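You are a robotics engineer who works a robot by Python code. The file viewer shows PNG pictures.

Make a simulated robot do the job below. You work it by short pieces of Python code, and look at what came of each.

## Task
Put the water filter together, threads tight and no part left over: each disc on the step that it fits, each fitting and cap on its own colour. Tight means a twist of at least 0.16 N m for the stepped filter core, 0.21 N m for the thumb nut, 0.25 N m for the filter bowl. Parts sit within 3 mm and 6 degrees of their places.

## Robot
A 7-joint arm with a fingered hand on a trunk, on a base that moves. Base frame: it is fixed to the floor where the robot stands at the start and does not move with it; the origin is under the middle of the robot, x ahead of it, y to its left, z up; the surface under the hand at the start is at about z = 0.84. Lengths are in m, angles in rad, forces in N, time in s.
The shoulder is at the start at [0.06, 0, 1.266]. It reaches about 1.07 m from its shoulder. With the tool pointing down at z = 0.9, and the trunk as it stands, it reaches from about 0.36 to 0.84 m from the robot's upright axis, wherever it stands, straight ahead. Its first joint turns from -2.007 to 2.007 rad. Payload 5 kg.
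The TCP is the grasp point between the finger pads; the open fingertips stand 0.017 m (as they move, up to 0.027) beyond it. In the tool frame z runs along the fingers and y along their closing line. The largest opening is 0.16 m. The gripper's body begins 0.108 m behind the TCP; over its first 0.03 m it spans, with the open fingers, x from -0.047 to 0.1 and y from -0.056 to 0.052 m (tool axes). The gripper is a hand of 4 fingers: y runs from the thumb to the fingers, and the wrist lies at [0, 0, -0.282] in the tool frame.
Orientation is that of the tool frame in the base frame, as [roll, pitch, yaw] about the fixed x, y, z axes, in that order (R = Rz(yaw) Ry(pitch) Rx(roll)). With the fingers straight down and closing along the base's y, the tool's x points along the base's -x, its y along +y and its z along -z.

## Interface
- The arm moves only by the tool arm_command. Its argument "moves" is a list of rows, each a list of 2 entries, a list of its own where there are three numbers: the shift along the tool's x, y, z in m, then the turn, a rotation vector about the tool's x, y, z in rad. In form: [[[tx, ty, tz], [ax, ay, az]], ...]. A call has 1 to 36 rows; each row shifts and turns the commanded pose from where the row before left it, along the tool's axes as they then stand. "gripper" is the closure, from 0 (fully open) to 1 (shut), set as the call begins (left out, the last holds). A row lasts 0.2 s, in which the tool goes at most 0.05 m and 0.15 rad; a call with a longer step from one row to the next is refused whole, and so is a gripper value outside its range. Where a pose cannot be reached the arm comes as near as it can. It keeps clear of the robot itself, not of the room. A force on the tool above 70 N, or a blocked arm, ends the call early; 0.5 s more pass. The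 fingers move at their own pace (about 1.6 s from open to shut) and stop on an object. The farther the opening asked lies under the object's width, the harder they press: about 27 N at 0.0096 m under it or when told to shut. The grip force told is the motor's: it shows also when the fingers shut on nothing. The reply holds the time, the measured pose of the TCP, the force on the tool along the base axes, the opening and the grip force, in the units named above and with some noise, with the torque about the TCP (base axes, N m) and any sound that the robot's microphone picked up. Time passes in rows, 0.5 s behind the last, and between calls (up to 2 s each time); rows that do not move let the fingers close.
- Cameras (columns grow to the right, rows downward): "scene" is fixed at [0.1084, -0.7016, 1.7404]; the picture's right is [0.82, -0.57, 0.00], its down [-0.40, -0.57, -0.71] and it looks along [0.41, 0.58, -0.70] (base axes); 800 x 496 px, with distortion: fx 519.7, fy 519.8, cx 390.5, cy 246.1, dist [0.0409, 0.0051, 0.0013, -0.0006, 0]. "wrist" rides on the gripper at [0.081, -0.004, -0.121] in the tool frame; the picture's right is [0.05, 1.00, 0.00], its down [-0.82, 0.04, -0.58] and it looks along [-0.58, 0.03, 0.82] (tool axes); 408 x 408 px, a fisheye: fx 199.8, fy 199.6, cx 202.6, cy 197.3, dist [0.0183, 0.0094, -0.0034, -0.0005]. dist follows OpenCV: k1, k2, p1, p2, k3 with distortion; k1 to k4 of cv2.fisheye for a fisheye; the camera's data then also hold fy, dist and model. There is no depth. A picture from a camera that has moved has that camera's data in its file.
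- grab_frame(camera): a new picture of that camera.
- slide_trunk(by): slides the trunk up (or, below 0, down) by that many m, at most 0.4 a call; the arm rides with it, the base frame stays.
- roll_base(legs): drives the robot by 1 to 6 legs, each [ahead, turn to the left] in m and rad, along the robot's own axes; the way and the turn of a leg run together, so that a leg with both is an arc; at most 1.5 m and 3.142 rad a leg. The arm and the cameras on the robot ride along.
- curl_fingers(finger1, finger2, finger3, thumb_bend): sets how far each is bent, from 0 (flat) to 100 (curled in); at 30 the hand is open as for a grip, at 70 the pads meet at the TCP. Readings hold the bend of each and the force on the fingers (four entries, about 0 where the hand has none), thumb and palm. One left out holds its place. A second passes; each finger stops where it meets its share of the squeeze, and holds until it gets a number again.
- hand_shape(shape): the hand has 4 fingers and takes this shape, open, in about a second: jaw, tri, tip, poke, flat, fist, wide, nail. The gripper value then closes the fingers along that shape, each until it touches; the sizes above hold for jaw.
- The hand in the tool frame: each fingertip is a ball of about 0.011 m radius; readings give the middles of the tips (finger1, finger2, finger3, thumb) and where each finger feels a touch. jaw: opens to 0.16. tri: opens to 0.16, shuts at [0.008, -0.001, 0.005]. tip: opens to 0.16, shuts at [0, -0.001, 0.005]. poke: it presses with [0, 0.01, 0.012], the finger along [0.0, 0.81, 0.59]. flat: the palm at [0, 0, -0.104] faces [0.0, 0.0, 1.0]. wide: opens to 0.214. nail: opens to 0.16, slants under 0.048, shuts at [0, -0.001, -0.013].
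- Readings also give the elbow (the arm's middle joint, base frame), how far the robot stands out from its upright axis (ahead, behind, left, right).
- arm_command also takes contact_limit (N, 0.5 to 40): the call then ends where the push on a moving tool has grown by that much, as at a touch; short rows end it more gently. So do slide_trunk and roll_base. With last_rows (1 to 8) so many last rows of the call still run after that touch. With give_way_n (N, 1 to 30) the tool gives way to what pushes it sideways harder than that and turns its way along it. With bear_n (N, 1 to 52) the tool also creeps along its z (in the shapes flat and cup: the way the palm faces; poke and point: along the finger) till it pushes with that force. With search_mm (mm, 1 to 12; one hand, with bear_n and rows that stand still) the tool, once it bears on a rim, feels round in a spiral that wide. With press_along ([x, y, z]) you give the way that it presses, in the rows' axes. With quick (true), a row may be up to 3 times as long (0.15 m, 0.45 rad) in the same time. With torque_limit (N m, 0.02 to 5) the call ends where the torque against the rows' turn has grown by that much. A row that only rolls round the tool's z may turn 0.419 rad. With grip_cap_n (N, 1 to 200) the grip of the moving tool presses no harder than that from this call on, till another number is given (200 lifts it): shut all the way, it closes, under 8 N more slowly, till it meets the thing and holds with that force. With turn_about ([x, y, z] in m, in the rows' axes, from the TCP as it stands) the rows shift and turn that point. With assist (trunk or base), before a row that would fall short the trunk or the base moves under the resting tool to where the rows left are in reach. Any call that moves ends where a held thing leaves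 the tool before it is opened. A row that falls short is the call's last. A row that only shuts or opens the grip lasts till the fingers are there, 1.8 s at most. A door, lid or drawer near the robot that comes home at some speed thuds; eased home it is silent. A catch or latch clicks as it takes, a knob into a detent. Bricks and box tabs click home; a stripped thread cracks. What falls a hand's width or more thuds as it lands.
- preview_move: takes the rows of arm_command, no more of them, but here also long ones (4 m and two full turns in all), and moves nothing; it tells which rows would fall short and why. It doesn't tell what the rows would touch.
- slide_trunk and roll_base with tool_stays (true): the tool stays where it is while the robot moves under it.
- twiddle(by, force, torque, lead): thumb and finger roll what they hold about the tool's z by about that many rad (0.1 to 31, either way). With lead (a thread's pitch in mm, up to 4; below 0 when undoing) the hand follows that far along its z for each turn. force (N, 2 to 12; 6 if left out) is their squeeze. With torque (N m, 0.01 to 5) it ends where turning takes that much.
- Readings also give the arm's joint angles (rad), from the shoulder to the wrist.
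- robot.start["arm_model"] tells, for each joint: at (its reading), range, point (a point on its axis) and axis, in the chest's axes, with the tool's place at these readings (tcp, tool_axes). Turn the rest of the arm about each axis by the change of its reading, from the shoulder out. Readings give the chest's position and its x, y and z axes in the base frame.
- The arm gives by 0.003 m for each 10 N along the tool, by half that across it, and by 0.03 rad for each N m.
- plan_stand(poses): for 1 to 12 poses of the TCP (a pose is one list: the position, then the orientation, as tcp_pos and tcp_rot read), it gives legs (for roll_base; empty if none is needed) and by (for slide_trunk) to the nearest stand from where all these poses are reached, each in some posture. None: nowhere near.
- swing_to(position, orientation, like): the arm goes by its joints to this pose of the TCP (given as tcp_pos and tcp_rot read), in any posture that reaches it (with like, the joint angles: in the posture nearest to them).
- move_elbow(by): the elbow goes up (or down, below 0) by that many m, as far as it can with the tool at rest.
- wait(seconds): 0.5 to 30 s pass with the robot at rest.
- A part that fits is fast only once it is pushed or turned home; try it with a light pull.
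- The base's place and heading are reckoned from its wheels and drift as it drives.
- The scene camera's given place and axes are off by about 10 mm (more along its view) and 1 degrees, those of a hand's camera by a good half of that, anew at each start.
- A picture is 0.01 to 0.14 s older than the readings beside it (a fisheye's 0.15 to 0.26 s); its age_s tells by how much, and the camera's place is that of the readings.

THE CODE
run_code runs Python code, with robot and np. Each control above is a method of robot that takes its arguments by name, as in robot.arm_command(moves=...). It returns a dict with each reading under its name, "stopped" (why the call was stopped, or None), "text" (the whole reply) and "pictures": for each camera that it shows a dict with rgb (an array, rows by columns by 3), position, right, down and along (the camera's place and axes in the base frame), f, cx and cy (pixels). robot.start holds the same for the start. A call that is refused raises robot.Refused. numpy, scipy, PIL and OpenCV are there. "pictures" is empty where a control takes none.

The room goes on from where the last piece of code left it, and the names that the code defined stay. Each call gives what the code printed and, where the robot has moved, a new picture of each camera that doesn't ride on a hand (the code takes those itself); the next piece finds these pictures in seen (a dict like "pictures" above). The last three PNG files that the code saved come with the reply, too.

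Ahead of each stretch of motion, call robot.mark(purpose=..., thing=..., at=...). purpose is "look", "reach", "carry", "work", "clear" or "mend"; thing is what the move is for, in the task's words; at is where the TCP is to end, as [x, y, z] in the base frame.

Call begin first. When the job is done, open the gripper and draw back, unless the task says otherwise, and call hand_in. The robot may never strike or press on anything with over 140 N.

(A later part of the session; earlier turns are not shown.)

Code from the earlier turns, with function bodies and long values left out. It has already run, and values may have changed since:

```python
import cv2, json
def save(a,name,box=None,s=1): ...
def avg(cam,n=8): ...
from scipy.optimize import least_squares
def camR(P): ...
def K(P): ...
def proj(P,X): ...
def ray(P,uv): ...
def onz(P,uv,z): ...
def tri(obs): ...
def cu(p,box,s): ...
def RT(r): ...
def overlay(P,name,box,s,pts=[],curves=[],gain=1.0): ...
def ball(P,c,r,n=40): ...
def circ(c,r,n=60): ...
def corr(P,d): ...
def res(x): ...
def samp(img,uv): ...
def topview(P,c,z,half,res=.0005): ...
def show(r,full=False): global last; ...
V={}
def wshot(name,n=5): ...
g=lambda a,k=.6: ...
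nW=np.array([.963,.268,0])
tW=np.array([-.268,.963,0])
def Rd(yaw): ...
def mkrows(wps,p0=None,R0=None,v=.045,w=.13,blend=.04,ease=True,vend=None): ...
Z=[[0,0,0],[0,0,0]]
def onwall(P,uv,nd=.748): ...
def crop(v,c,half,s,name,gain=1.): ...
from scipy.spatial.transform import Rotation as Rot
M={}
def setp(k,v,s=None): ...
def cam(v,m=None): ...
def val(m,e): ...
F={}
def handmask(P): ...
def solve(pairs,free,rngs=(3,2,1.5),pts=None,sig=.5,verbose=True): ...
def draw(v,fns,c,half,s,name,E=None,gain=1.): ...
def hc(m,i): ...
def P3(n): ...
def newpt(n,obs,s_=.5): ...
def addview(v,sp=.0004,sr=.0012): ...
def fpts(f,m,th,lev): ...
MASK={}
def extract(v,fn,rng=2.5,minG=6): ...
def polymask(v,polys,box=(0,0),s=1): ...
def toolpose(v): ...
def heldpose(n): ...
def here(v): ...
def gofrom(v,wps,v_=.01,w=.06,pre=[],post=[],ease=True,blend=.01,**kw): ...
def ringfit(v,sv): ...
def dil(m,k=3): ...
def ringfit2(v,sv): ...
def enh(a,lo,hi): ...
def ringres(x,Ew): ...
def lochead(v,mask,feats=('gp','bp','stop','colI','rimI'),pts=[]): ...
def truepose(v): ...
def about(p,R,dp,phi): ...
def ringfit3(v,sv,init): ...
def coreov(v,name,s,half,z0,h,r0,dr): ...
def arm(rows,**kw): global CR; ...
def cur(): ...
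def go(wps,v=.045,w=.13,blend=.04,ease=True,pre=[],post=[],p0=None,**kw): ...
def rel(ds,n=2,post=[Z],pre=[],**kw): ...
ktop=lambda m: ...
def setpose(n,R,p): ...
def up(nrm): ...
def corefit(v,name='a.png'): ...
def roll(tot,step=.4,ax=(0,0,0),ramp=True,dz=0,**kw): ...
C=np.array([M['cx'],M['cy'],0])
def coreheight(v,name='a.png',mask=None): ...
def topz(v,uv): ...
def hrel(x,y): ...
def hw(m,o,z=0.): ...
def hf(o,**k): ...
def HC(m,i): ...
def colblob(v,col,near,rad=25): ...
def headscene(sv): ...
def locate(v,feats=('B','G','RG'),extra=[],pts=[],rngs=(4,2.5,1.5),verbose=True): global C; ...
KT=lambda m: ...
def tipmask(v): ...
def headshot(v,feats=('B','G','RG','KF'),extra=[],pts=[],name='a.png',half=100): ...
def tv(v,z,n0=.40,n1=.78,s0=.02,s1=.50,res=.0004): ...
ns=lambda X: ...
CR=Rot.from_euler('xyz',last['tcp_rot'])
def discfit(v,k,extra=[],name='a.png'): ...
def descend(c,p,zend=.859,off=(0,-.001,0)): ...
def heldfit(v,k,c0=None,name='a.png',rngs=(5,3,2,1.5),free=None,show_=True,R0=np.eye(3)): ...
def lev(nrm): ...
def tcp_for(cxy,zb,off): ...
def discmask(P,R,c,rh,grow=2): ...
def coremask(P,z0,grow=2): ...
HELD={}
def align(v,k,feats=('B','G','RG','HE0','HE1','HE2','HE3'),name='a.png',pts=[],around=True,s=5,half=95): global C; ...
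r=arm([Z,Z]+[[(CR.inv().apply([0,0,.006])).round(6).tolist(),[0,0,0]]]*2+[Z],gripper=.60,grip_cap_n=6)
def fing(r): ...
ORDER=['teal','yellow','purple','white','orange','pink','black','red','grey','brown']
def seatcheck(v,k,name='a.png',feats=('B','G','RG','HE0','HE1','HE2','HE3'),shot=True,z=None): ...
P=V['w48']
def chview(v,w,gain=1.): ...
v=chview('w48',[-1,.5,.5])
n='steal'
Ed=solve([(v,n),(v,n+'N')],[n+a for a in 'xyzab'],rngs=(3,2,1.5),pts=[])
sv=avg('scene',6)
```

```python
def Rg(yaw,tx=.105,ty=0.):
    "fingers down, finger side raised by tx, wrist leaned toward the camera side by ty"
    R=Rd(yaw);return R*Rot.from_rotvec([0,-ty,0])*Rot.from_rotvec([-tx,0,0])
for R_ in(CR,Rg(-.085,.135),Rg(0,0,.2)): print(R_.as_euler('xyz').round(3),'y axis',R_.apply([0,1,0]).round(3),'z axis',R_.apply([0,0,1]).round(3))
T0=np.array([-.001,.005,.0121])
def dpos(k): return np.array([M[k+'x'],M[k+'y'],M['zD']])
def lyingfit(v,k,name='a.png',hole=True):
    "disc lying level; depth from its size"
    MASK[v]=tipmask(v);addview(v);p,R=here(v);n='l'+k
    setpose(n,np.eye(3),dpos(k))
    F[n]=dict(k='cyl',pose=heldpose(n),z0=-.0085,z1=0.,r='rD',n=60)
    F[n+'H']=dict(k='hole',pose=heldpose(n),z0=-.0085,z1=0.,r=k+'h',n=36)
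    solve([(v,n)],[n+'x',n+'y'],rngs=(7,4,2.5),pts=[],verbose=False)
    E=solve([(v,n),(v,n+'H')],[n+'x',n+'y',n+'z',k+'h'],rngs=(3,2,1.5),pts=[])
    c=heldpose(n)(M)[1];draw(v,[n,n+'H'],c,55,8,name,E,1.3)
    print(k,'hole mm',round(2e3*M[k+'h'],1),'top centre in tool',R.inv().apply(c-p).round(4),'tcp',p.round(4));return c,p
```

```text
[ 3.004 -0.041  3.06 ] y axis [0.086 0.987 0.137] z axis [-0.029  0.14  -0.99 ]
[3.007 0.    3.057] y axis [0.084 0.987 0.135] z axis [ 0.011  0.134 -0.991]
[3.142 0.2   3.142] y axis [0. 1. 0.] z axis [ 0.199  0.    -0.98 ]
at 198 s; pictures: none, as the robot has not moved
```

```python
k='yellow';Rk=Rg(0.,.135);g0=dpos(k)-Rk.apply(T0)
robot.mark(purpose='reach',thing='yellow disc',at=g0.round(4).tolist())
p0=cur()[0]
r=go([(p0+[-.07,0,.03],None),(np.array([.50,.15,.945]),Rk),(g0+[.012,-.015,.045],Rk),(g0+[0,0,.022],Rk)],v=.045,blend=.04,post=[Z],gripper=.62);fing(r)
wshot('w49');c,p=lyingfit('w49',k)
P=V['w49'];save(cv2.resize(np.clip(P['rgb'],0,255).astype(np.uint8),None,fx=2.5,fy=2.5,interpolation=cv2.INTER_CUBIC),'b.png')
```

```text
t 200.8 pos [0.4333, 0.229, 0.8862] rot [3.005, 0.0, 3.131] F [-0.4, -0.7, 0.5] M [-0.01, 0.0, 0.05] op 0.06 gf 0.0  
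   > stops so far: 1
  tips [-0.0003, 0.0414, 0.0056] [0.0007, -0.0435, 0.0039] spare z -0.0156 ff [0.2, 0.1, 0.1, 0.1, 0.0, 0.0] touch None
lyellowx=0.4353(0.2) lyellowy=0.2359(0.1) lyellowz=0.8523(0.4) yellowh=0.0213(0.2)
rms px w49.lyellow:0.32 w49.lyellowH:0.67
pts []
yellow hole mm 42.6 top centre in tool [-0.0021  0.0021  0.0351] tcp [0.4331 0.2292 0.8868]
at 201 s; pictures: scene, a.png, b.png
```

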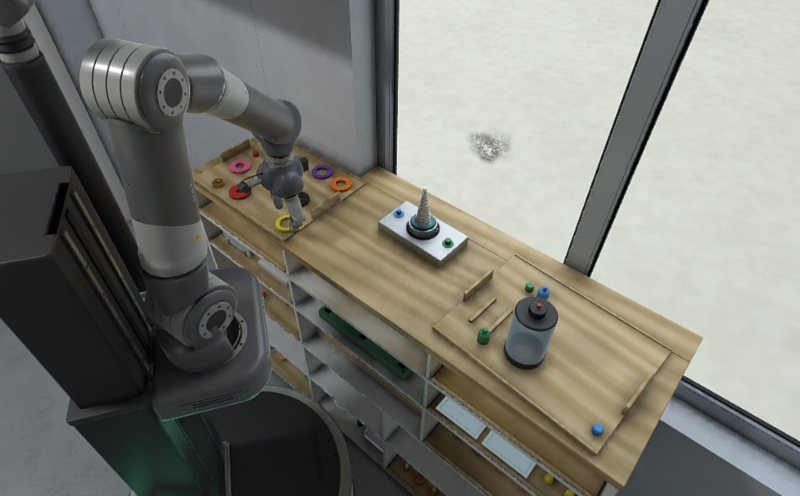

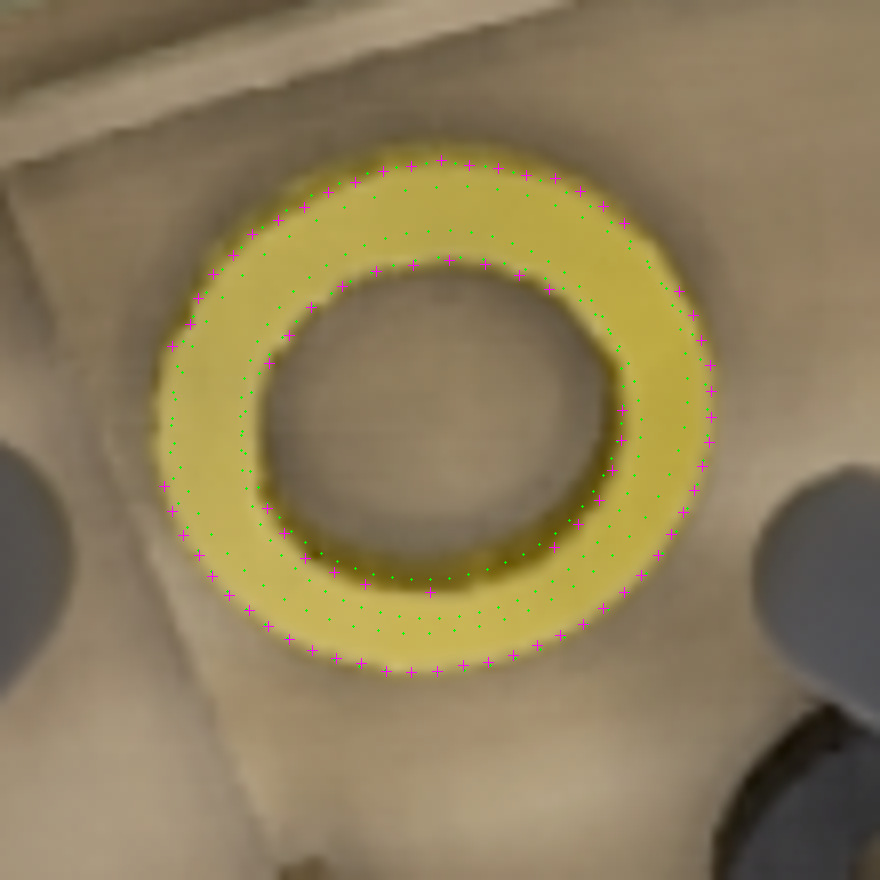

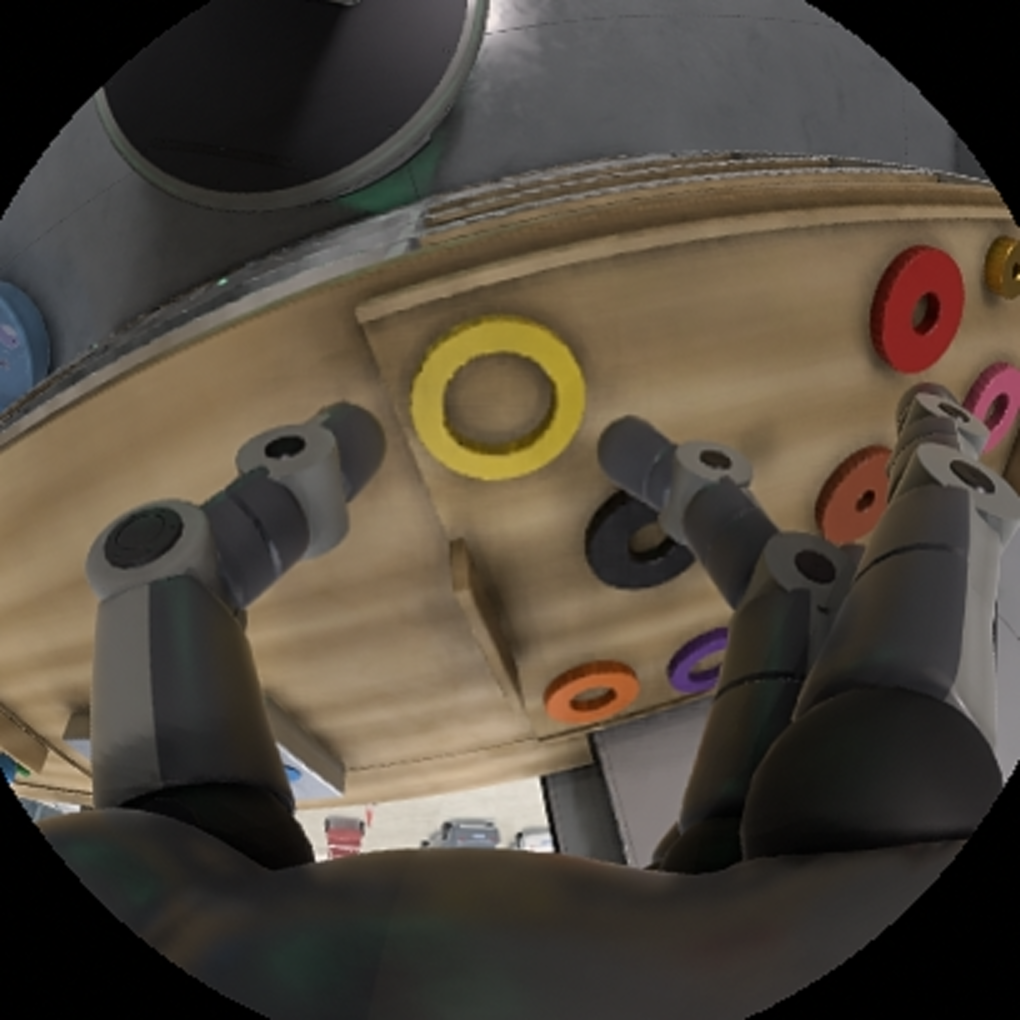

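```python
from scipy.special import erf
_UV=np.stack(np.meshgrid(np.arange(408.),np.arange(408.)),-1).reshape(-1,2)
_P=V['w49'];_rc=np.array([ray(_P,u) for u in _UV[::1]]) if False else None
def camrays(P):
    global _RC
    if '_RC' not in globals():
        K=np.array([[P['f'],0,P['cx']],[0,P['fy'],P['cy']],[0,0,1]]);D=np.array(P['dist'],float)[:4]
        xd=(_UV-[P['cx'],P['cy']])/[P['f'],P['fy']];td=np.linalg.norm(xd,axis=1);t=td.copy()
        for _ in range(8): t=td/(1+D[0]*t**2+D[1]*t**4+D[2]*t**6+D[3]*t**8)
        _RC=np.c_[xd/np.maximum(td,1e-9)[:,None]*np.sin(t)[:,None],np.cos(t)].reshape(408,408,3)
    return _RC
Pc=cam('w49');rc=camrays(Pc);print(camR(Pc)@rc[150,230],ray(Pc,(230,150)))
```

```text
[ 0.3669  0.2693 -0.8904] [[ 0.3669  0.2693 -0.8904]]
at 201 s; pictures: none, as the robot has not moved
```

```python
HOLE={k:.0207-.0015*j for j,k in enumerate(ORDER)};TH=.0085
def pixfit(v,k,c0,n0=(0,0,1.),mask=None,stilt=1e-4,sc=(.02,.02,.02),name='a.png',rh=None,freeh=False,coarse=0,verbose=True,inner=True,under=False,th=None,ro=None,half=58):
    P=cam(v);o=P['position'];u=proj(P,c0)[0].round().astype(int);H=62
    x0,x1,y0,y1=max(u[0]-H,0),min(u[0]+H,408),max(u[1]-H,0),min(u[1]+H,408)
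    D=camrays(P)[y0:y1,x0:x1]@camR(P).T;I=V[v]['rgb'][y0:y1,x0:x1].astype(float)
    mk=np.zeros(I.shape[:2],bool) if mask is None else mask[y0:y1,x0:x1]
    rh0=HOLE[k] if rh is None else rh;n0=np.array(n0,float);n0/=np.linalg.norm(n0);th=TH if th is None else th;ro=M['rD'] if ro is None else ro
    def geo(x):
        c=c0+x[:3]*1e-3;n=n0+np.r_[x[3:5]*.03,0];n/=np.linalg.norm(n);out=[]
        for zo in(0,-th):
            cp=c+zo*n;X=o+D*(((cp-o)@n)/(D@n))[...,None]-cp;rho=np.linalg.norm(X,axis=2);gy,gx=np.gradient(rho);gm=np.hypot(gx,gy)+1e-9
            out+=[(rho-ro)/gm-x[5],(rho-rh0-x[7]*1e-3)/gm+x[5]]
            if zo==0: ang=np.arctan2(X[...,1],X[...,0]);rt=rho
        return out,ang,rt,c,n
    def sel(x,w):
        (to,ti,bo,bi),ang,rt,_,_=geo(x);mid=(ro+rh0)/2
        so=(to>-w)&(np.minimum(to,bo)<w)&(rt>mid)&~mk;si=(ti<w)&(np.maximum(ti,bi)>-w)&(rt<=mid)&~mk&inner
        s=so|si;b=((ang+np.pi)/(2*np.pi)*np.where(so,30,20)).astype(int)%30+30*si
        return s,b[s],so[s]
    def res(x,S,img=False):
        s,b,so=S;(to,ti,bo,bi),_,_,_,_=geo(x);Ph=lambda d:.5+.5*erf(d[s]/(x[6]*1.414))
        top=np.where(so,Ph(-to),Ph(ti));sil=np.where(so,Ph(-np.minimum(to,bo)),Ph(np.maximum(ti,bi)))
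        dd=np.where(so,np.minimum(to,bo)[s],-np.maximum(ti,bi)[s]).clip(0,None)
        A=np.c_[top,sil-top,1-sil,(1-sil)*dd/4];Y=I[s]
        N=np.zeros((60,4,4));B=np.zeros((60,4,3));np.add.at(N,b,A[:,:,None]*A[:,None,:]);np.add.at(B,b,A[:,:,None]*Y[:,None,:])
        w=np.array([-.6,1,0,0]);N+=.15*np.outer(w,w)+np.diag([1e-3,1e-3,1e-3,.3]);co=np.linalg.solve(N,B)
        e=(np.einsum('pi,pic->pc',A,co[b])-Y)
        if img: return e
        e=e.ravel()/6;e=np.sign(e)*np.sqrt(np.log1p(e*e))
        return np.r_[e,np.einsum('i,bic->bc',w,co).ravel()*.15**.5/6,3*x[:3]*1e-3/np.array(sc),3*x[3:5]*.03/stilt,3*x[5]/.25,3*(x[6]-.8)/.2,3*x[7]/(2. if freeh else .001)]
    x=np.array([0,0,0,0,0,0,.8,0.])
    if coarse:
        S=sel(x,3+coarse*1.1);best=None
        for dx in np.arange(-coarse,coarse+.1,1.):
            for dy in np.arange(-coarse,coarse+.1,1.):
                xx=x.copy();xx[:2]=dx,dy;q=(res(xx,S)**2).sum()
                if best is None or q<best[0]: best=(q,xx)
        x=best[1]
    for w in(4,3):
        S=sel(x,w);s=least_squares(lambda y:res(y,S),x,diff_step=None,max_nfev=15);x=s.x
    sd=3*np.sqrt(np.diag(np.linalg.inv(s.jac.T@s.jac)));_,_,_,c,n=geo(x);p,R=here(v)
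    if verbose: print(f'{k}: top in tool',(1e3*R.inv().apply(c-p)).round(1),'normal in tool',R.inv().apply(n).round(3),'world n',n[:2].round(3),'z',round(c[2],4),'| sd',sd[:3].round(2),(sd[3:5]*.03).round(3),'bias',x[5].round(2),'blur',x[6].round(2),'hole',round(2e3*rh0+2*x[7],1),'rms',res(x,S,True).std().round(1))
    if name:
        t=np.linspace(0,2*np.pi,60);Rn=lev(n).inv().as_matrix()
        cs=[proj(P,np.c_[r*np.cos(t),r*np.sin(t),np.full(60,zo)]@Rn.T+c) for r in(ro,rh0+x[7]*1e-3) for zo in(0,-th)]
        overlay(P,name,(u[0]-half,u[1]-half,u[0]+half,u[1]+half),7,[],cs,1.3)
    return c,n
import time;t0=time.time()
for v in['w43','w44','w45']:
    p,R=here(v);mk=tipmask(v)|(coremask(cam(v),.955,3) if v=='w45' else False)
    if v=='w45':
        for i in range(6):M[f'{v}_{i}']=0
    pixfit(v,'teal',p+R.apply(HELD['teal'][0]),R.apply(HELD['teal'][1]),mk,stilt=.2,name=None)
pixfit('w42','teal',dpos('teal'),mask=tipmask('w42'),name=None,coarse=2)
pixfit('w49','yellow',dpos('yellow'),mask=tipmask('w49'),coarse=3,freeh=True)
c,n=pixfit('w49','yellow',dpos('yellow'),mask=tipmask('w49'),coarse=3)
print(time.time()-t0)
```

```text
teal: top in tool [-1.3  6.3 13.3] normal in tool [ 0.076  0.145 -0.987] world n [-0.064  0.155] z 0.8929 | sd [0.18 0.09 0.4 ] [0.009 0.008] bias 0.09 blur 0.87 hole 41.4 rms 4.9
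teal: top in tool [-1.1  5.9 12.5] normal in tool [ 0.055  0.14  -0.989] world n [-0.013  0.005] z 0.8923 | sd [0.14 0.08 0.33] [0.008 0.007] bias 0.07 blur 0.87 hole 41.4 rms 5.0
teal: top in tool [-1.4  6.  11.9] normal in tool [ 0.023  0.143 -0.99 ] world n [0.019 0.004] z 0.9536 | sd [0.08 0.05 0.17] [0.005 0.004] bias -0.02 blur 0.69 hole 41.4 rms 16.2
teal: top in tool [-1.1  2.   9.8] normal in tool [-0.002 -0.003 -1.   ] world n [0. 0.] z 0.855 | sd [0.12 0.06 0.21] [0. 0.] bias -0.09 blur 0.91 hole 41.4 rms 3.6
yellow: top in tool [ 0.9  1.6 31.3] normal in tool [ 0.001  0.133 -0.991] world n [0. 0.] z 0.8559 | sd [0.42 0.12 0.87] [0. 0.] bias 0.18 blur 0.71 hole 38.7 rms 5.0
yellow: top in tool [ 1.1  1.6 31. ] normal in tool [ 0.001  0.133 -0.991] world n [0. 0.] z 0.8563 | sd [0.08 0.04 0.16] [0. 0.] bias 0.1 blur 0.71 hole 38.4 rms 5.0
6.327520132064819
at 201 s; pictures: a.png
```

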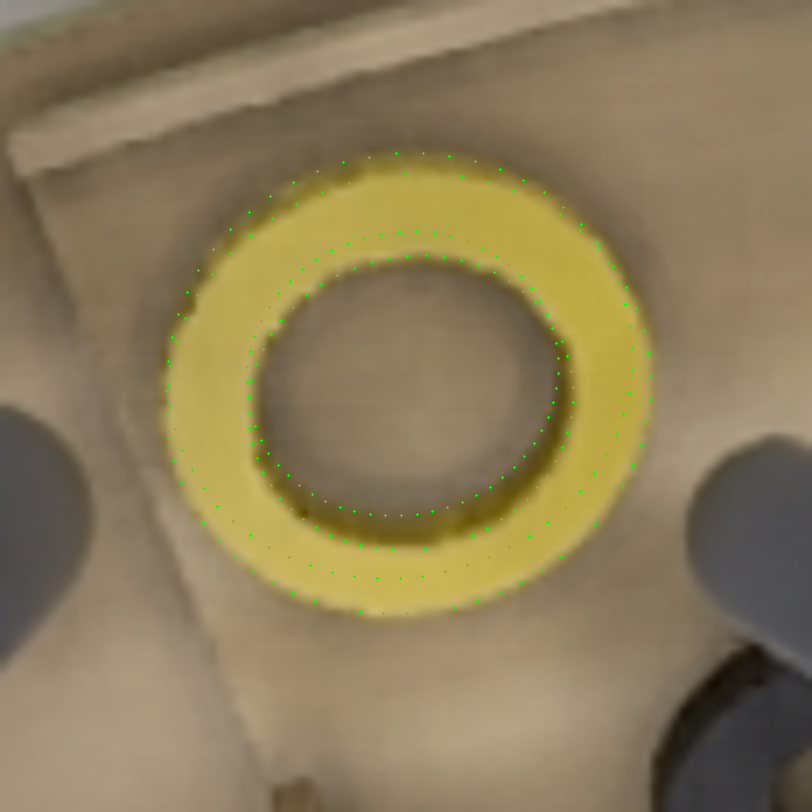

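```python
def godown(v,c,T=T0,over=0.,limit=2.5):
    p,R=here(v);d=c-R.apply(T)-p;d[2]-=over;h=np.r_[d[:2],0];z=d[2]
    rows=[h*.5+[0,0,z*.2],h*.5+[0,0,z*.22],[0,0,z*.22],[0,0,z*.18],[0,0,z*.11],[0,0,z*.07]]
    print('move mm',(1e3*d).round(1));r=rel(rows,n=1,post=[],contact_limit=limit);fing(r);return r
def look(v,k,T=T0,n=None,**kw):
    wshot(v);addview(v);p,R=here(v)
    return pixfit(v,k,p+R.apply(T),(0,0,1.) if n is None else R.apply(n),tipmask(v),**kw)
r=godown('w49',c)
c,n=look('w50',k,coarse=1)
```

```text
move mm [ -2.1  -0.9 -19.2]
t 202.2 pos [0.4315, 0.227, 0.8695] rot [3.005, -0.002, 3.133] F [-0.1, -0.2, 0.0] M [-0.01, 0.03, -0.02] op 0.06 gf 0.0  
   > stops so far: 1
  tips [-0.0003, 0.0414, 0.0056] [0.0007, -0.0435, 0.0039] spare z -0.0156 ff [0.0, 0.0, 0.1, 0.1, 0.1, 0.0] touch None
yellow: top in tool [-1.   5.7 15.8] normal in tool [ 0.002  0.135 -0.991] world n [0. 0.] z 0.8531 | sd [0.07 0.04 0.14] [0. 0.] bias 0.19 blur 0.71 hole 38.4 rms 5.5
at 202 s; pictures: scene, a.png
```

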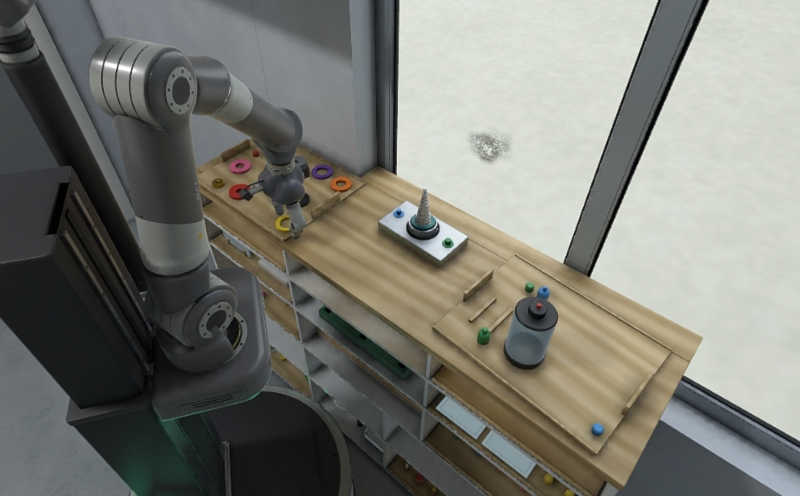

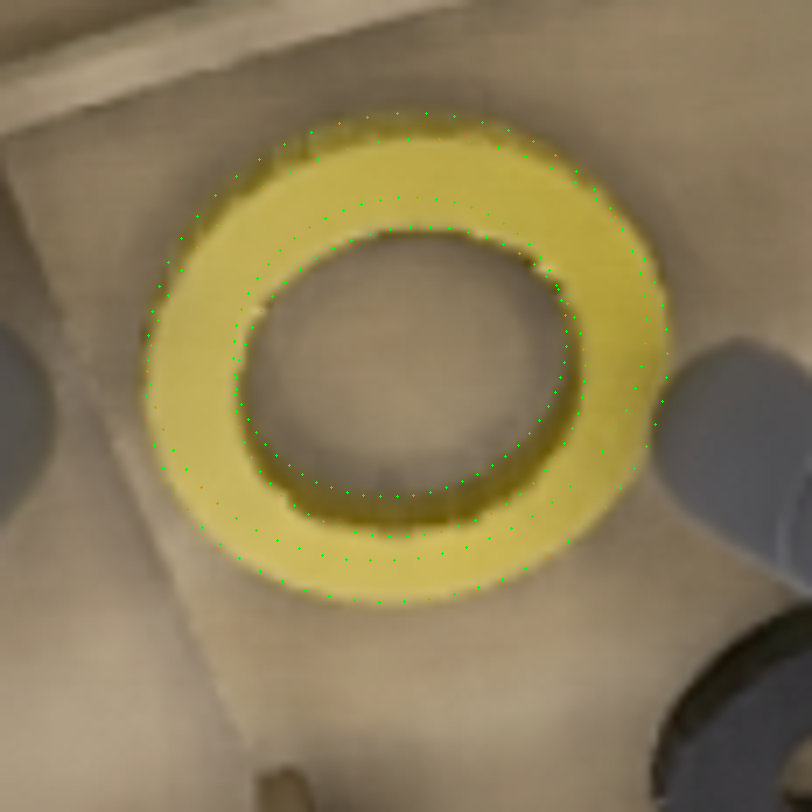

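```python
r=rel([[0,0,-.002],[0,0,-.0015]],n=1,post=[],contact_limit=2.5);fing(r)
c,n=look('w51',k,coarse=1)
p,R=here('w51');t=R.inv().apply(c-p)
if abs(t[2]-T0[2])<.0011:
    r=arm([Z]*4,gripper=.80,grip_cap_n=2);fing(r)
```

```text
t 202.9 pos [0.4313, 0.2279, 0.8645] rot [3.005, -0.002, 3.133] F [-0.2, -0.1, 0.4] M [0.01, 0.01, 0.03] op 0.06 gf 0.0  
   > stops so far: 1
  tips [-0.0003, 0.0414, 0.0056] [0.0007, -0.0435, 0.0039] spare z -0.0156 ff [0.0, 0.1, 0.1, 0.0, 0.1, 0.0] touch None
yellow: top in tool [-0.7  6.1 12.1] normal in tool [ 0.002  0.135 -0.991] world n [-0.  0.] z 0.8545 | sd [0.07 0.03 0.13] [0. 0.] bias 0.13 blur 0.74 hole 38.4 rms 5.7
t 204.3 pos [0.4316, 0.227, 0.8669] rot [3.001, 0.0, 3.132] F [0.2, -0.7, 3.8] M [0.06, 0.0, 0.03] op 0.0446 gf 2.2  
   > mean force: [-0.06, -0.26, 1.99]
   > touch: [-, [-0.0024, 0.0309, 0.0164], -, [0.0013, -0.0253, 0.0076]]
   > stops so far: 1
  tips [-0.0002, 0.0329, 0.0059] [-0.0008, -0.0343, 0.0035] spare z -0.0081 ff [0.1, 3.7, 0.0, 0.0, 2.8, 0.1] touch [None, [-0.0024, 0.0309, 0.0164], None, [0.0013, -0.0253, 0.0076]]
at 204 s; pictures: scene, a.png
```

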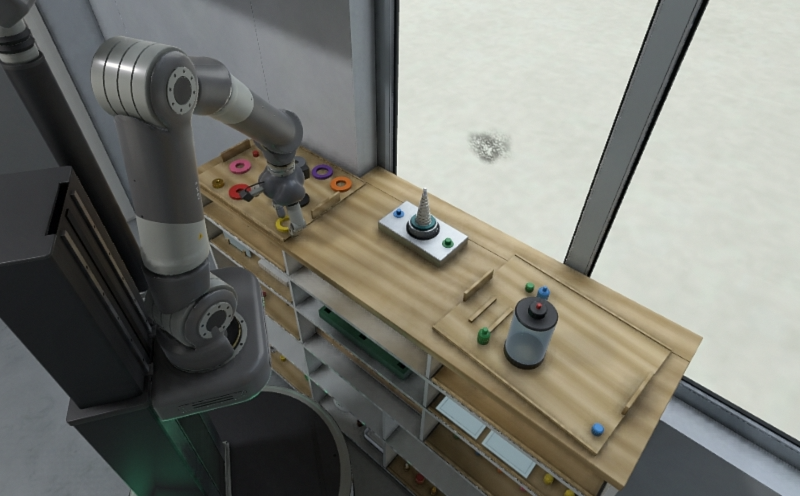

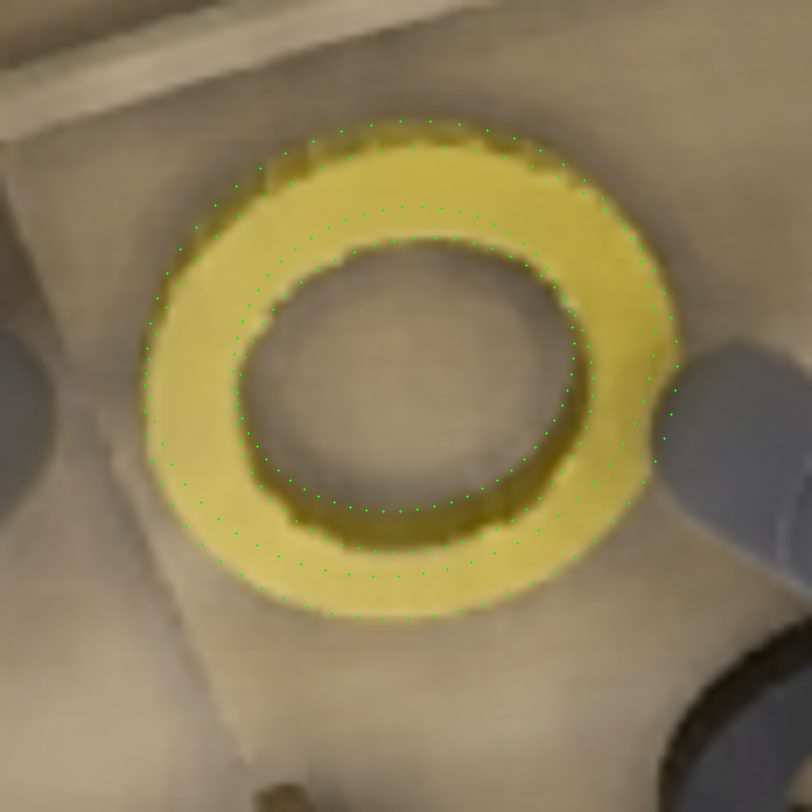

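```python
robot.mark(purpose='carry',thing='yellow disc',at=[0.691,0.009,0.917])
r=rel([[0,0,.003],[0,0,.006],[.002,-.002,.010],[.006,-.008,.012]],n=1,post=[]);fing(r)
c,n=look('w52',k,T=np.array([-.001,.004,.012]),n=[0,.135,-.99],stilt=.1,coarse=1)
```

```text
t 205.6 pos [0.4396, 0.2179, 0.8939] rot [3.002, 0.0, 3.132] F [0.4, 0.0, 0.7] M [0.02, 0.01, 0.0] op 0.0436 gf 1.8  
   > touch: [-, [-0.0053, 0.0321, 0.0181], -, [0.0007, -0.0222, 0.0067]]
   > stops so far: 1
  tips [-0.0002, 0.0329, 0.0059] [-0.0008, -0.0343, 0.0035] spare z -0.0075 ff [0.0, 2.0, 0.0, 0.0, 1.9, 0.0] touch [None, [-0.0053, 0.0321, 0.0181], None, [0.0007, -0.0222, 0.0067]]
yellow: top in tool [-0.5  4.6  9. ] normal in tool [ 0.008  0.232 -0.973] world n [-0.006  0.097] z 0.8853 | sd [0.2  0.05 0.37] [0.006 0.006] bias 0.0 blur 0.75 hole 38.4 rms 5.8
at 206 s; pictures: scene, a.png
```

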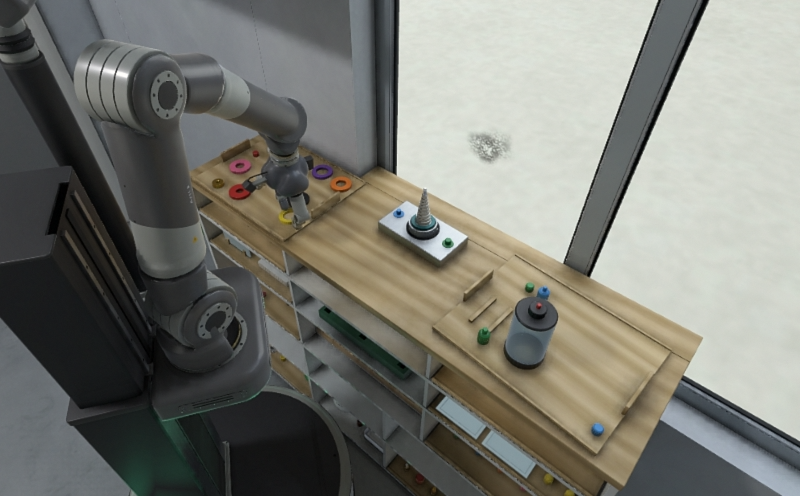

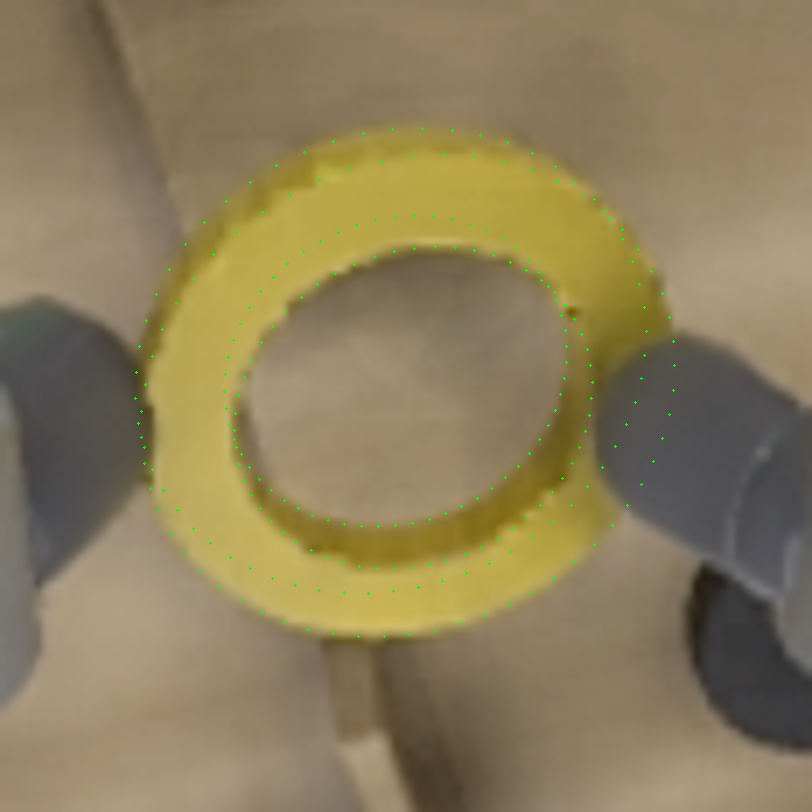

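```python
def keep(v,k,c,n):
    p,R=here(v);HELD[k]=(R.inv().apply(c-p),R.inv().apply(n))
def levelR(k,R): return lev(R.apply(HELD[k][1]))*R
def tcpat(k,R,zb): return np.array([C[0],C[1],zb+TH])-R.apply(HELD[k][0])
def seatz(k): return .887+.009*ORDER.index(k)
F['ST']=dict(k='circ',x=F['K0']['x'],y=F['K0']['y'],z1=.9941,r=.0036,n=16)
def align(v,k,feats=('B','G','RG','HE0','HE1','HE2','HE3'),name='a.png',s=4,half=120,stilt=.03,sc=(.001,.001,.001),upd=True,shot=True):
    global C
    if shot: wshot(v)
    p,R=here(v);addview(v);tm=tipmask(v);ct,nt=HELD[k];c0=p+R.apply(ct);n0=R.apply(nt);j=ORDER.index(k)
    st=lambda P:np.any([discmask(P,np.eye(3),C+[0,0,.8955+.009*i],.001) for i in range(j)],0)
    P0=cam(v);MASK[v]=tm|discmask(P0,lev(n0).inv().as_matrix(),c0,HOLE[k])|coremask(P0,.90,3)|st(P0)
    Eh=locate(v,feats,[],[],verbose=False)
    P=cam(v);pt,Rt=truepose(v);c0=pt+Rt.apply(ct);n0=Rt.apply(nt)
    c,n=pixfit(v,k,c0,n0,tm|coremask(P,c0[2]-.004,2),stilt=stilt,sc=sc,name='b.png',verbose=False)
    h=(Rt.inv().apply(c-pt),Rt.inv().apply(n))
    print(k,'held',(1e3*h[0]).round(1),h[1].round(3),'was',(1e3*ct).round(1),nt.round(3))
    if upd: HELD[k]=h
    b=c-TH*n;d=C-b;d[2]=0;b0=c0-TH*n0;d0=C-b0;d0[2]=0
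    print('  C',C[:2].round(4),'Ha',round(M['Ha'],3),'bottom z',round(b[2],4),'seat',round(seatz(k),4),'shift mm',(d[:2]*1e3).round(2),'(by old hold',(d0[:2]*1e3).round(2),') normal',n[:2].round(3))
    th=np.linspace(0,2*np.pi,30);cs=[proj(P,np.c_[C[0]+.0036*np.cos(th),C[1]+.0036*np.sin(th),np.full(30,.9941)])]
    overlay(P,name,(200-half,165-half,200+half,165+half),s,[e['q'] for e in Eh],cs,1.3)
    return d,b[2],n
def carry(k,via,zb,yaw=None,v=.04,bias=(0,0,0)):
    R=CR if yaw is None else Rot.from_euler('z',yaw)*CR
    R=levelR(k,R);hi=tcpat(k,R,1.014)+bias;lo=tcpat(k,R,zb)+bias
    wps=via+[(hi+[-.07,.03,.002],R),(hi+[0,0,.004],R),(lo,R)]
    r=go(wps,v=v,blend=.02,post=[Z]);fing(r);return r
keep('w52',k,c,n)
r=carry(k,[(np.array([.52,.125,.935]),levelR(k,CR))],.952)
d,zb,n=align('w53',k)
```

```text
t 208.6 pos [0.6925, 0.0095, 0.9705] rot [2.909, -0.009, 3.136] F [-0.5, -0.1, 0.6] M [-0.01, -0.01, 0.01] op 0.0433 gf 2.6  
   > touch: [-, [-0.0058, 0.0321, 0.0193], -, [0.0007, -0.0227, 0.0074]]
   > stops so far: 1
  tips [-0.0002, 0.0329, 0.0059] [-0.0008, -0.0343, 0.0035] spare z -0.0075 ff [0.0, 1.7, 0.0, 0.1, 1.8, 0.1] touch [None, [-0.0058, 0.0321, 0.0193], None, [0.0007, -0.0227, 0.0074]]
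yellow held [-1.3  5.   9.1] [-0.012  0.225 -0.974] was [-0.5  4.6  9. ] [ 0.008  0.232 -0.973]
  C [0.6918 0.0169] Ha 0.237 bottom z 0.9556 seat 0.896 shift mm [-0.31  0.34] (by old hold [0.32 0.75] ) normal [ 0.022 -0.006]
at 209 s; pictures: scene, b.png, a.png
```

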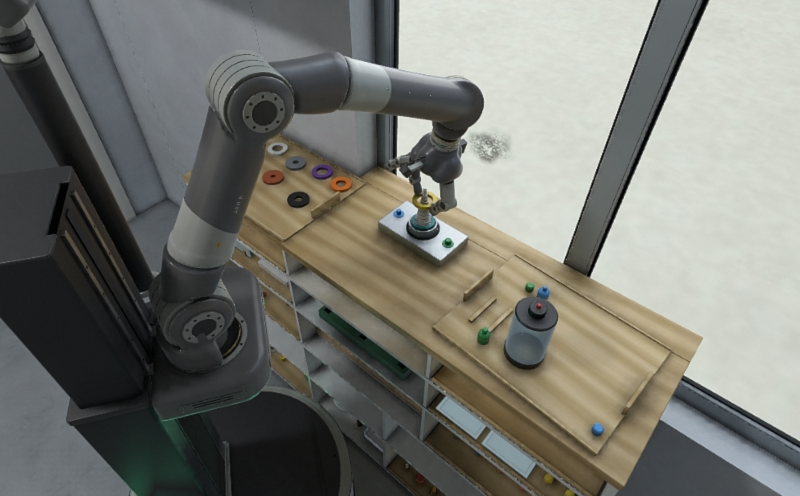

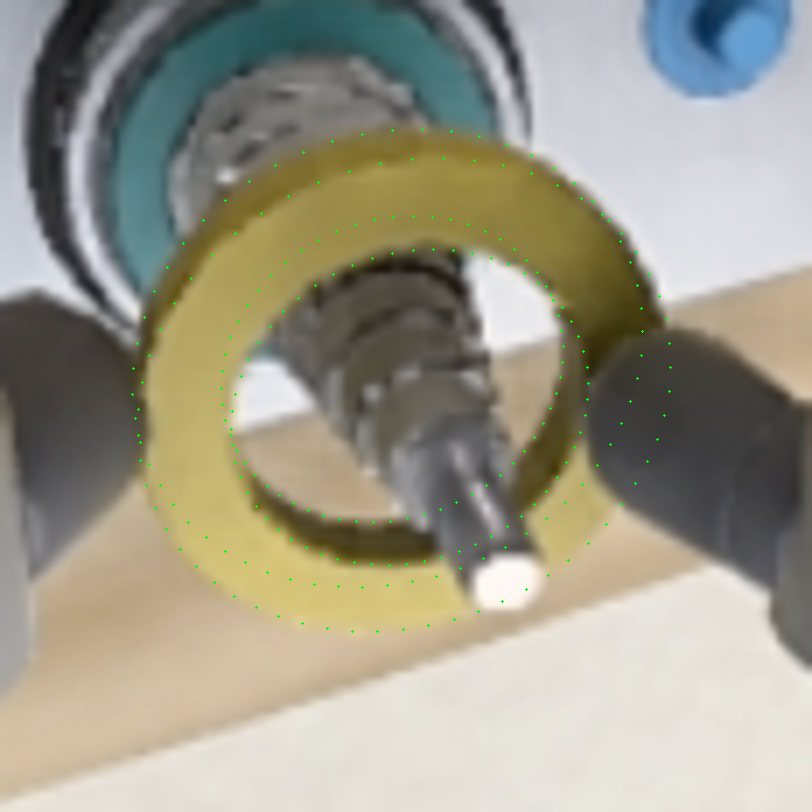

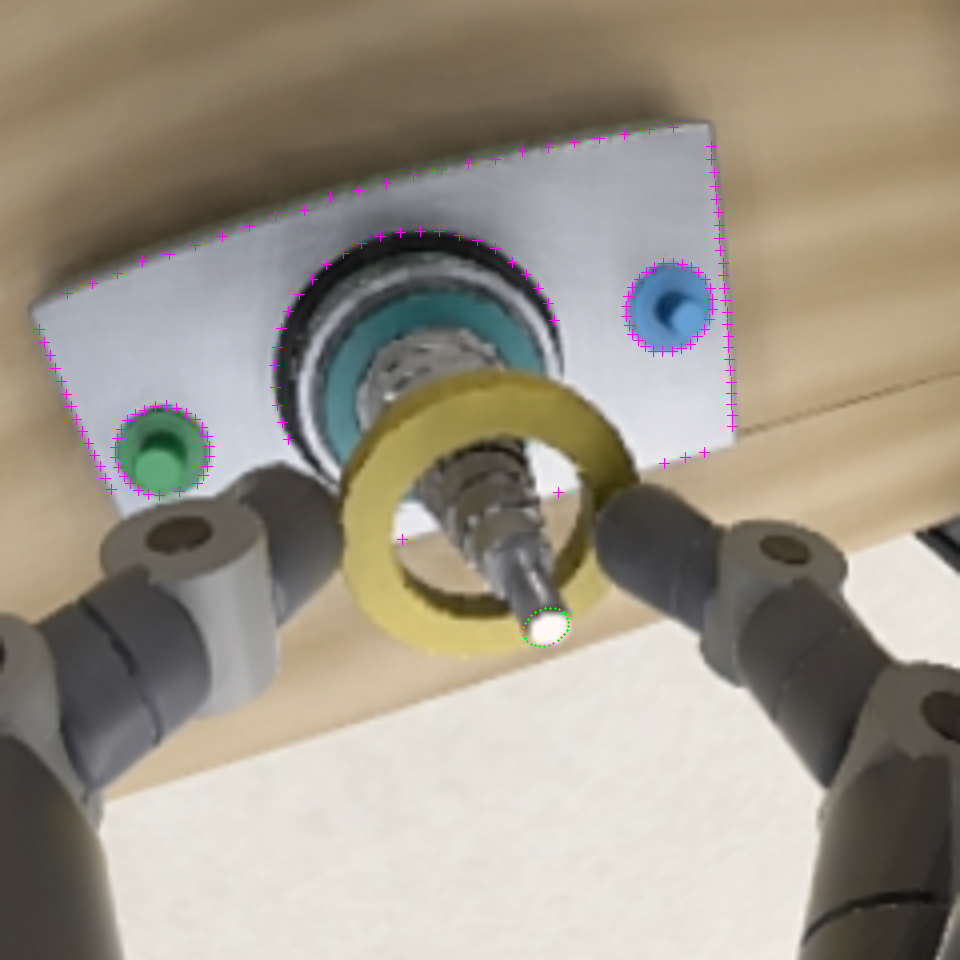

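```python
def down1(d,zb,k,above=.0145):
    dz=seatz(k)+above-zb
    if dz<-.02: rows=[d*.5+[0,0,dz*.2],d*.5+[0,0,dz*.3],[0,0,dz*.3],[0,0,dz*.15],[0,0,dz*.05]]
    else: rows=[d*.6+[0,0,dz*.35],d*.4+[0,0,dz*.45],[0,0,dz*.2]]
    r=rel(rows,n=1,post=[Z]);fing(r);return r
def down2(d,zb,k,short=.001,limit=2.0):
    dz=seatz(k)+short-zb;n=int(np.ceil(-dz/.0025))
    r=rel([d+[0,0,dz/n]]+[[0,0,dz/n]]*(n-1),n=1,post=[],contact_limit=limit);fing(r);return r
r=down1(d,zb,k)
d,zb,n=align('w54',k,upd=False,stilt=.015,sc=(.0005,.0005,.0005))
if np.linalg.norm(d)<.0012:
    r=down2(d,zb,k)
    d,zb,n=align('w55',k,upd=False,stilt=.03,sc=(.001,.001,.003))
```

```text
t 209.9 pos [0.6902, 0.0102, 0.9252] rot [2.909, -0.009, 3.136] F [-0.6, -0.6, -0.8] M [-0.02, -0.01, -0.01] op 0.0432 gf 1.4  
   > touch: [-, [-0.0065, 0.0326, 0.0186], -, [0.0009, -0.0227, 0.007]]
   > stops so far: 1
  tips [-0.0002, 0.0329, 0.0059] [-0.0008, -0.0343, 0.0035] spare z -0.0075 ff [0.0, 1.8, 0.0, 0.0, 1.8, 0.1] touch [None, [-0.0065, 0.0326, 0.0186], None, [0.0009, -0.0227, 0.007]]
yellow held [-0.7  4.7  8.6] [-0.017  0.245 -0.969] was [-1.3  5.   9.1] [-0.012  0.225 -0.974]
  C [0.6918 0.0158] Ha 0.242 bottom z 0.911 seat 0.896 shift mm [0.62 0.68] (by old hold [0.02 0.18] ) normal [0.027 0.013]
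t 211.9 pos [0.6907, 0.0109, 0.9138] rot [2.909, -0.009, 3.136] F [0.0, 0.3, 0.2] M [0.02, 0.01, 0.0] op 0.0432 gf 1.6 STOP: stopped in row 6: the force on the tool changed by as much as was asked; the commanded pose now lies on the row's line, as far along as the tool got
   > touch: [-, [-0.0027, 0.0301, 0.0166], -, [-0.0004, -0.025, 0.009]]
   > stops so far: 1
   > stopped in row 6: the force on the tool changed by as much as was asked; the commanded pose now lies on the row's line, as far along as the tool got
  tips [-0.0002, 0.0329, 0.0059] [-0.0008, -0.0343, 0.0035] spare z -0.0075 ff [0.1, 3.0, 0.0, 0.0, 2.6, 0.0] touch [None, [-0.0027, 0.0301, 0.0166], None, [-0.0004, -0.025, 0.009]]
yellow held [-1.1  5.3  7.9] [-0.035  0.273 -0.961] was [-1.3  5.   9.1] [-0.012  0.225 -0.974]
  C [0.6922 0.0162] Ha 0.247 bottom z 0.898 seat 0.896 shift mm [-0.11 -0.19] (by old hold [-0.43 -0.59] ) normal [0.044 0.043]
at 212 s; pictures: scene, b.png, a.png
```

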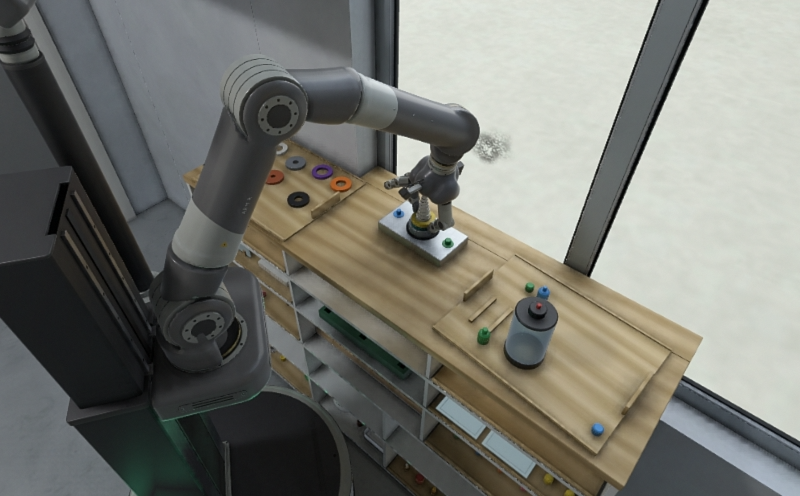

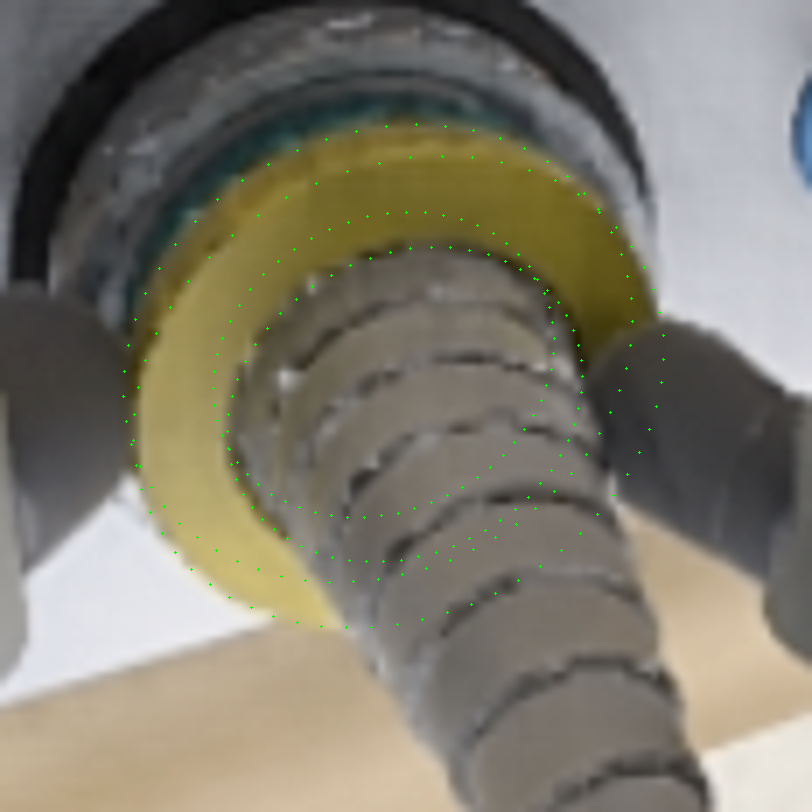

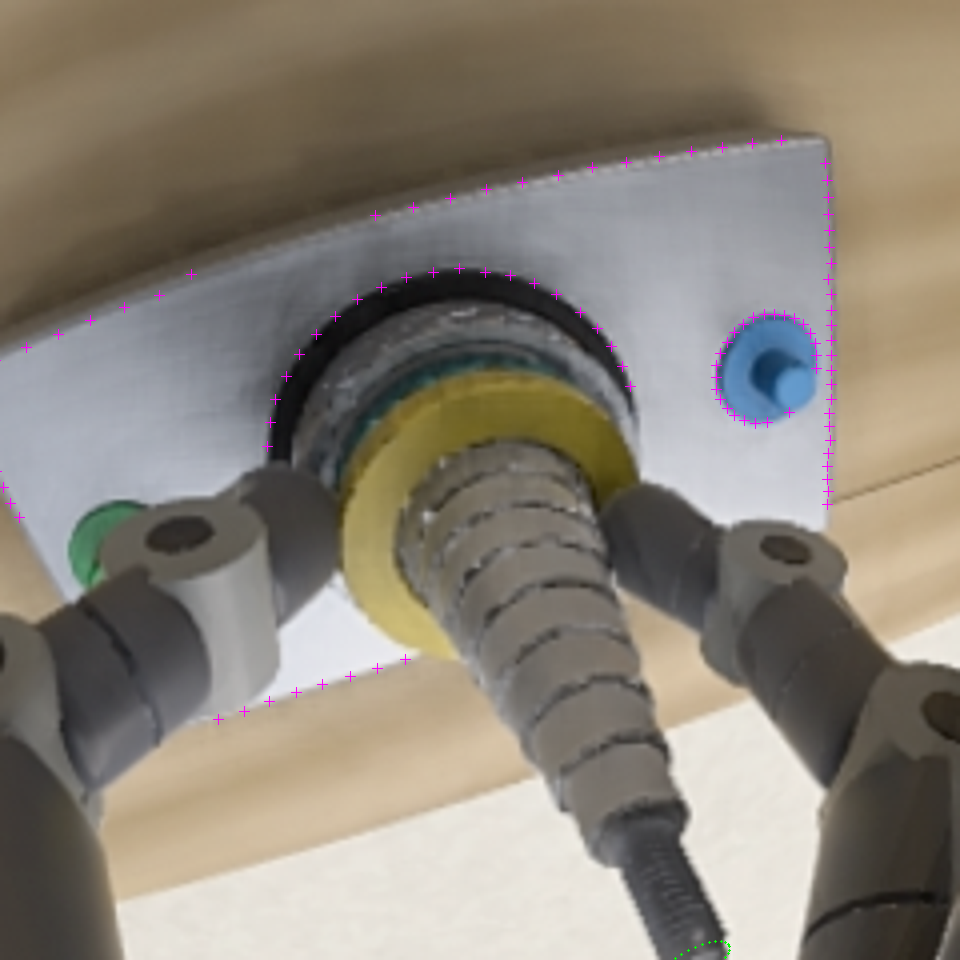

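```python
def release(k,g_=.60):
    robot.mark(purpose='clear',thing=k+' disc',at=(cur()[0]+[0,0,.008]).round(4).tolist())
    r=rel([[0,0,.008]],n=2,pre=[Z,Z],post=[],gripper=g_,grip_cap_n=6);fing(r);return r
def seatcheck(v,k,feats=('B','G','RG','HE0','HE1','HE2','HE3'),shot=True):
    j=ORDER.index(k);zt=seatz(k)+TH
    if shot: wshot(v)
    addview(v);tm=tipmask(v);P0=cam(v)
    MASK[v]=tm|coremask(P0,.90,3)|np.any([discmask(P0,np.eye(3),C+[0,0,.8955+.009*i],.001) for i in range(j+1)],0)
    E=locate(v,feats,verbose=False);P=cam(v)
    c,n=pixfit(v,k,C+[0,0,zt],(0,0,1.),tm|coremask(P,zt+.006,1),stilt=.05,sc=(.0004,.0004,.004),verbose=False,half=66)
    print(k,'C',C[:2].round(4),'Ha',round(M['Ha'],3),'top z',round(c[2],4),'want',round(zt,4),'off mm',(1e3*(c-C)[:2]).round(1),'tilt deg',np.degrees(n[:2]).round(1))
r=release(k);seatcheck('w56',k)
def hand_pts(op=.054):
    "rough spheres of the hand, tool frame"
    h=op/2;S=[((0,-h-.0135,.004),.012),((0,h+.0115,.006),.010)]
    for x in(-.006,.006): S+=[((x,-h-.033,-.017),.013),((x,-h-.05,-.04),.016),((x,-.06,-.075),.017),((x,h+.05,-.04),.015)]
    for x in(-.03,.03): S+=[((x,.122,-.012),.013),((x,.095,-.055),.016)]
    for a in np.linspace(0,6.28,12): S+=[((.04*np.cos(a),.046*np.sin(a),-.118),.012)]
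    S+=[((-.055,y,z),.015) for y in(-.02,.02) for z in(-.145,-.17)]+[((0,0,-.282),.065)]
    return np.array([s[0] for s in S]),np.array([s[1] for s in S])
def Rl(yaw,tx,lean): return Rot.from_rotvec(-lean*np.r_[tW[:2],0])*Rg(yaw,tx) 
HP,HR=hand_pts()
for al in(15,20,25,30):
    for lean in(.1,.15,.2,.25):
        R=Rg(.27+np.radians(al),.105,lean);p=dpos('purple')-R.apply([0,.004,.012]);X=p+R.apply(HP);nn=X[:,:2]@nW[:2]+HR
        print(al,lean,'max n',nn.max().round(3),'at',HP[nn.argmax()].round(3),'thumb-orange gap',(np.linalg.norm((X[0]-dpos('orange'))[:2])-.0287).round(4),'finger-grey',(np.linalg.norm((X[1]-dpos('grey'))[:2])-.0287).round(4))
```

```text
t 213.8 pos [0.6915, 0.0108, 0.9215] rot [2.909, -0.009, 3.136] F [0.0, 0.2, -0.5] M [0.02, -0.01, 0.02] op 0.0631 gf 0.1  
   > stops so far: 1
  tips [-0.0002, 0.0415, 0.0061] [0.0002, -0.0446, 0.0039] spare z -0.0153 ff [0.1, 0.0, 0.0, 0.0, 0.0, 0.1] touch None
yellow C [0.6913 0.0165] Ha 0.244 top z 0.9059 want 0.9045 off mm [-0.8  0.2] tilt deg [0.1 0.6]
15 0.1 max n 0.748 at [-0.055 -0.02  -0.145] thumb-orange gap 0.0087 finger-grey 0.0264
15 0.15 max n 0.74 at [-0.055 -0.02  -0.145] thumb-orange gap 0.0086 finger-grey 0.0264
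15 0.2 max n 0.733 at [-0.055 -0.02  -0.145] thumb-orange gap 0.0085 finger-grey 0.0264
15 0.25 max n 0.725 at [-0.055 -0.02  -0.145] thumb-orange gap 0.0084 finger-grey 0.0265
20 0.1 max n 0.75 at [-0.055 -0.02  -0.145] thumb-orange gap 0.0115 finger-grey 0.0268
20 0.15 max n 0.743 at [-0.055 -0.02  -0.145] thumb-orange gap 0.0114 finger-grey 0.0269
20 0.2 max n 0.735 at [-0.055 -0.02  -0.145] thumb-orange gap 0.0113 finger-grey 0.027
20 0.25 max n 0.728 at [-0.055 -0.02  -0.145] thumb-orange gap 0.0111 finger-grey 0.0271
25 0.1 max n 0.752 at [-0.055 -0.02  -0.145] thumb-orange gap 0.0147 finger-grey 0.0277
25 0.15 max n 0.745 at [-0.055 -0.02  -0.145] thumb-orange gap 0.0145 finger-grey 0.0279
25 0.2 max n 0.738 at [-0.055 -0.02  -0.145] thumb-orange gap 0.0144 finger-grey 0.028
25 0.25 max n 0.733 at [-0.006 -0.077 -0.04 ] thumb-orange gap 0.0142 finger-grey 0.0282
30 0.1 max n 0.754 at [-0.055 -0.02  -0.145] thumb-orange gap 0.0181 finger-grey 0.0289
30 0.15 max n 0.747 at [-0.055 -0.02  -0.145] thumb-orange gap 0.0179 finger-grey 0.0292
30 0.2 max n 0.741 at [-0.006 -0.077 -0.04 ] thumb-orange gap 0.0178 finger-grey 0.0294
30 0.25 max n 0.739 at [-0.006 -0.077 -0.04 ] thumb-orange gap 0.0177 finger-grey 0.0296
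at 214 s; pictures: scene, a.png
```

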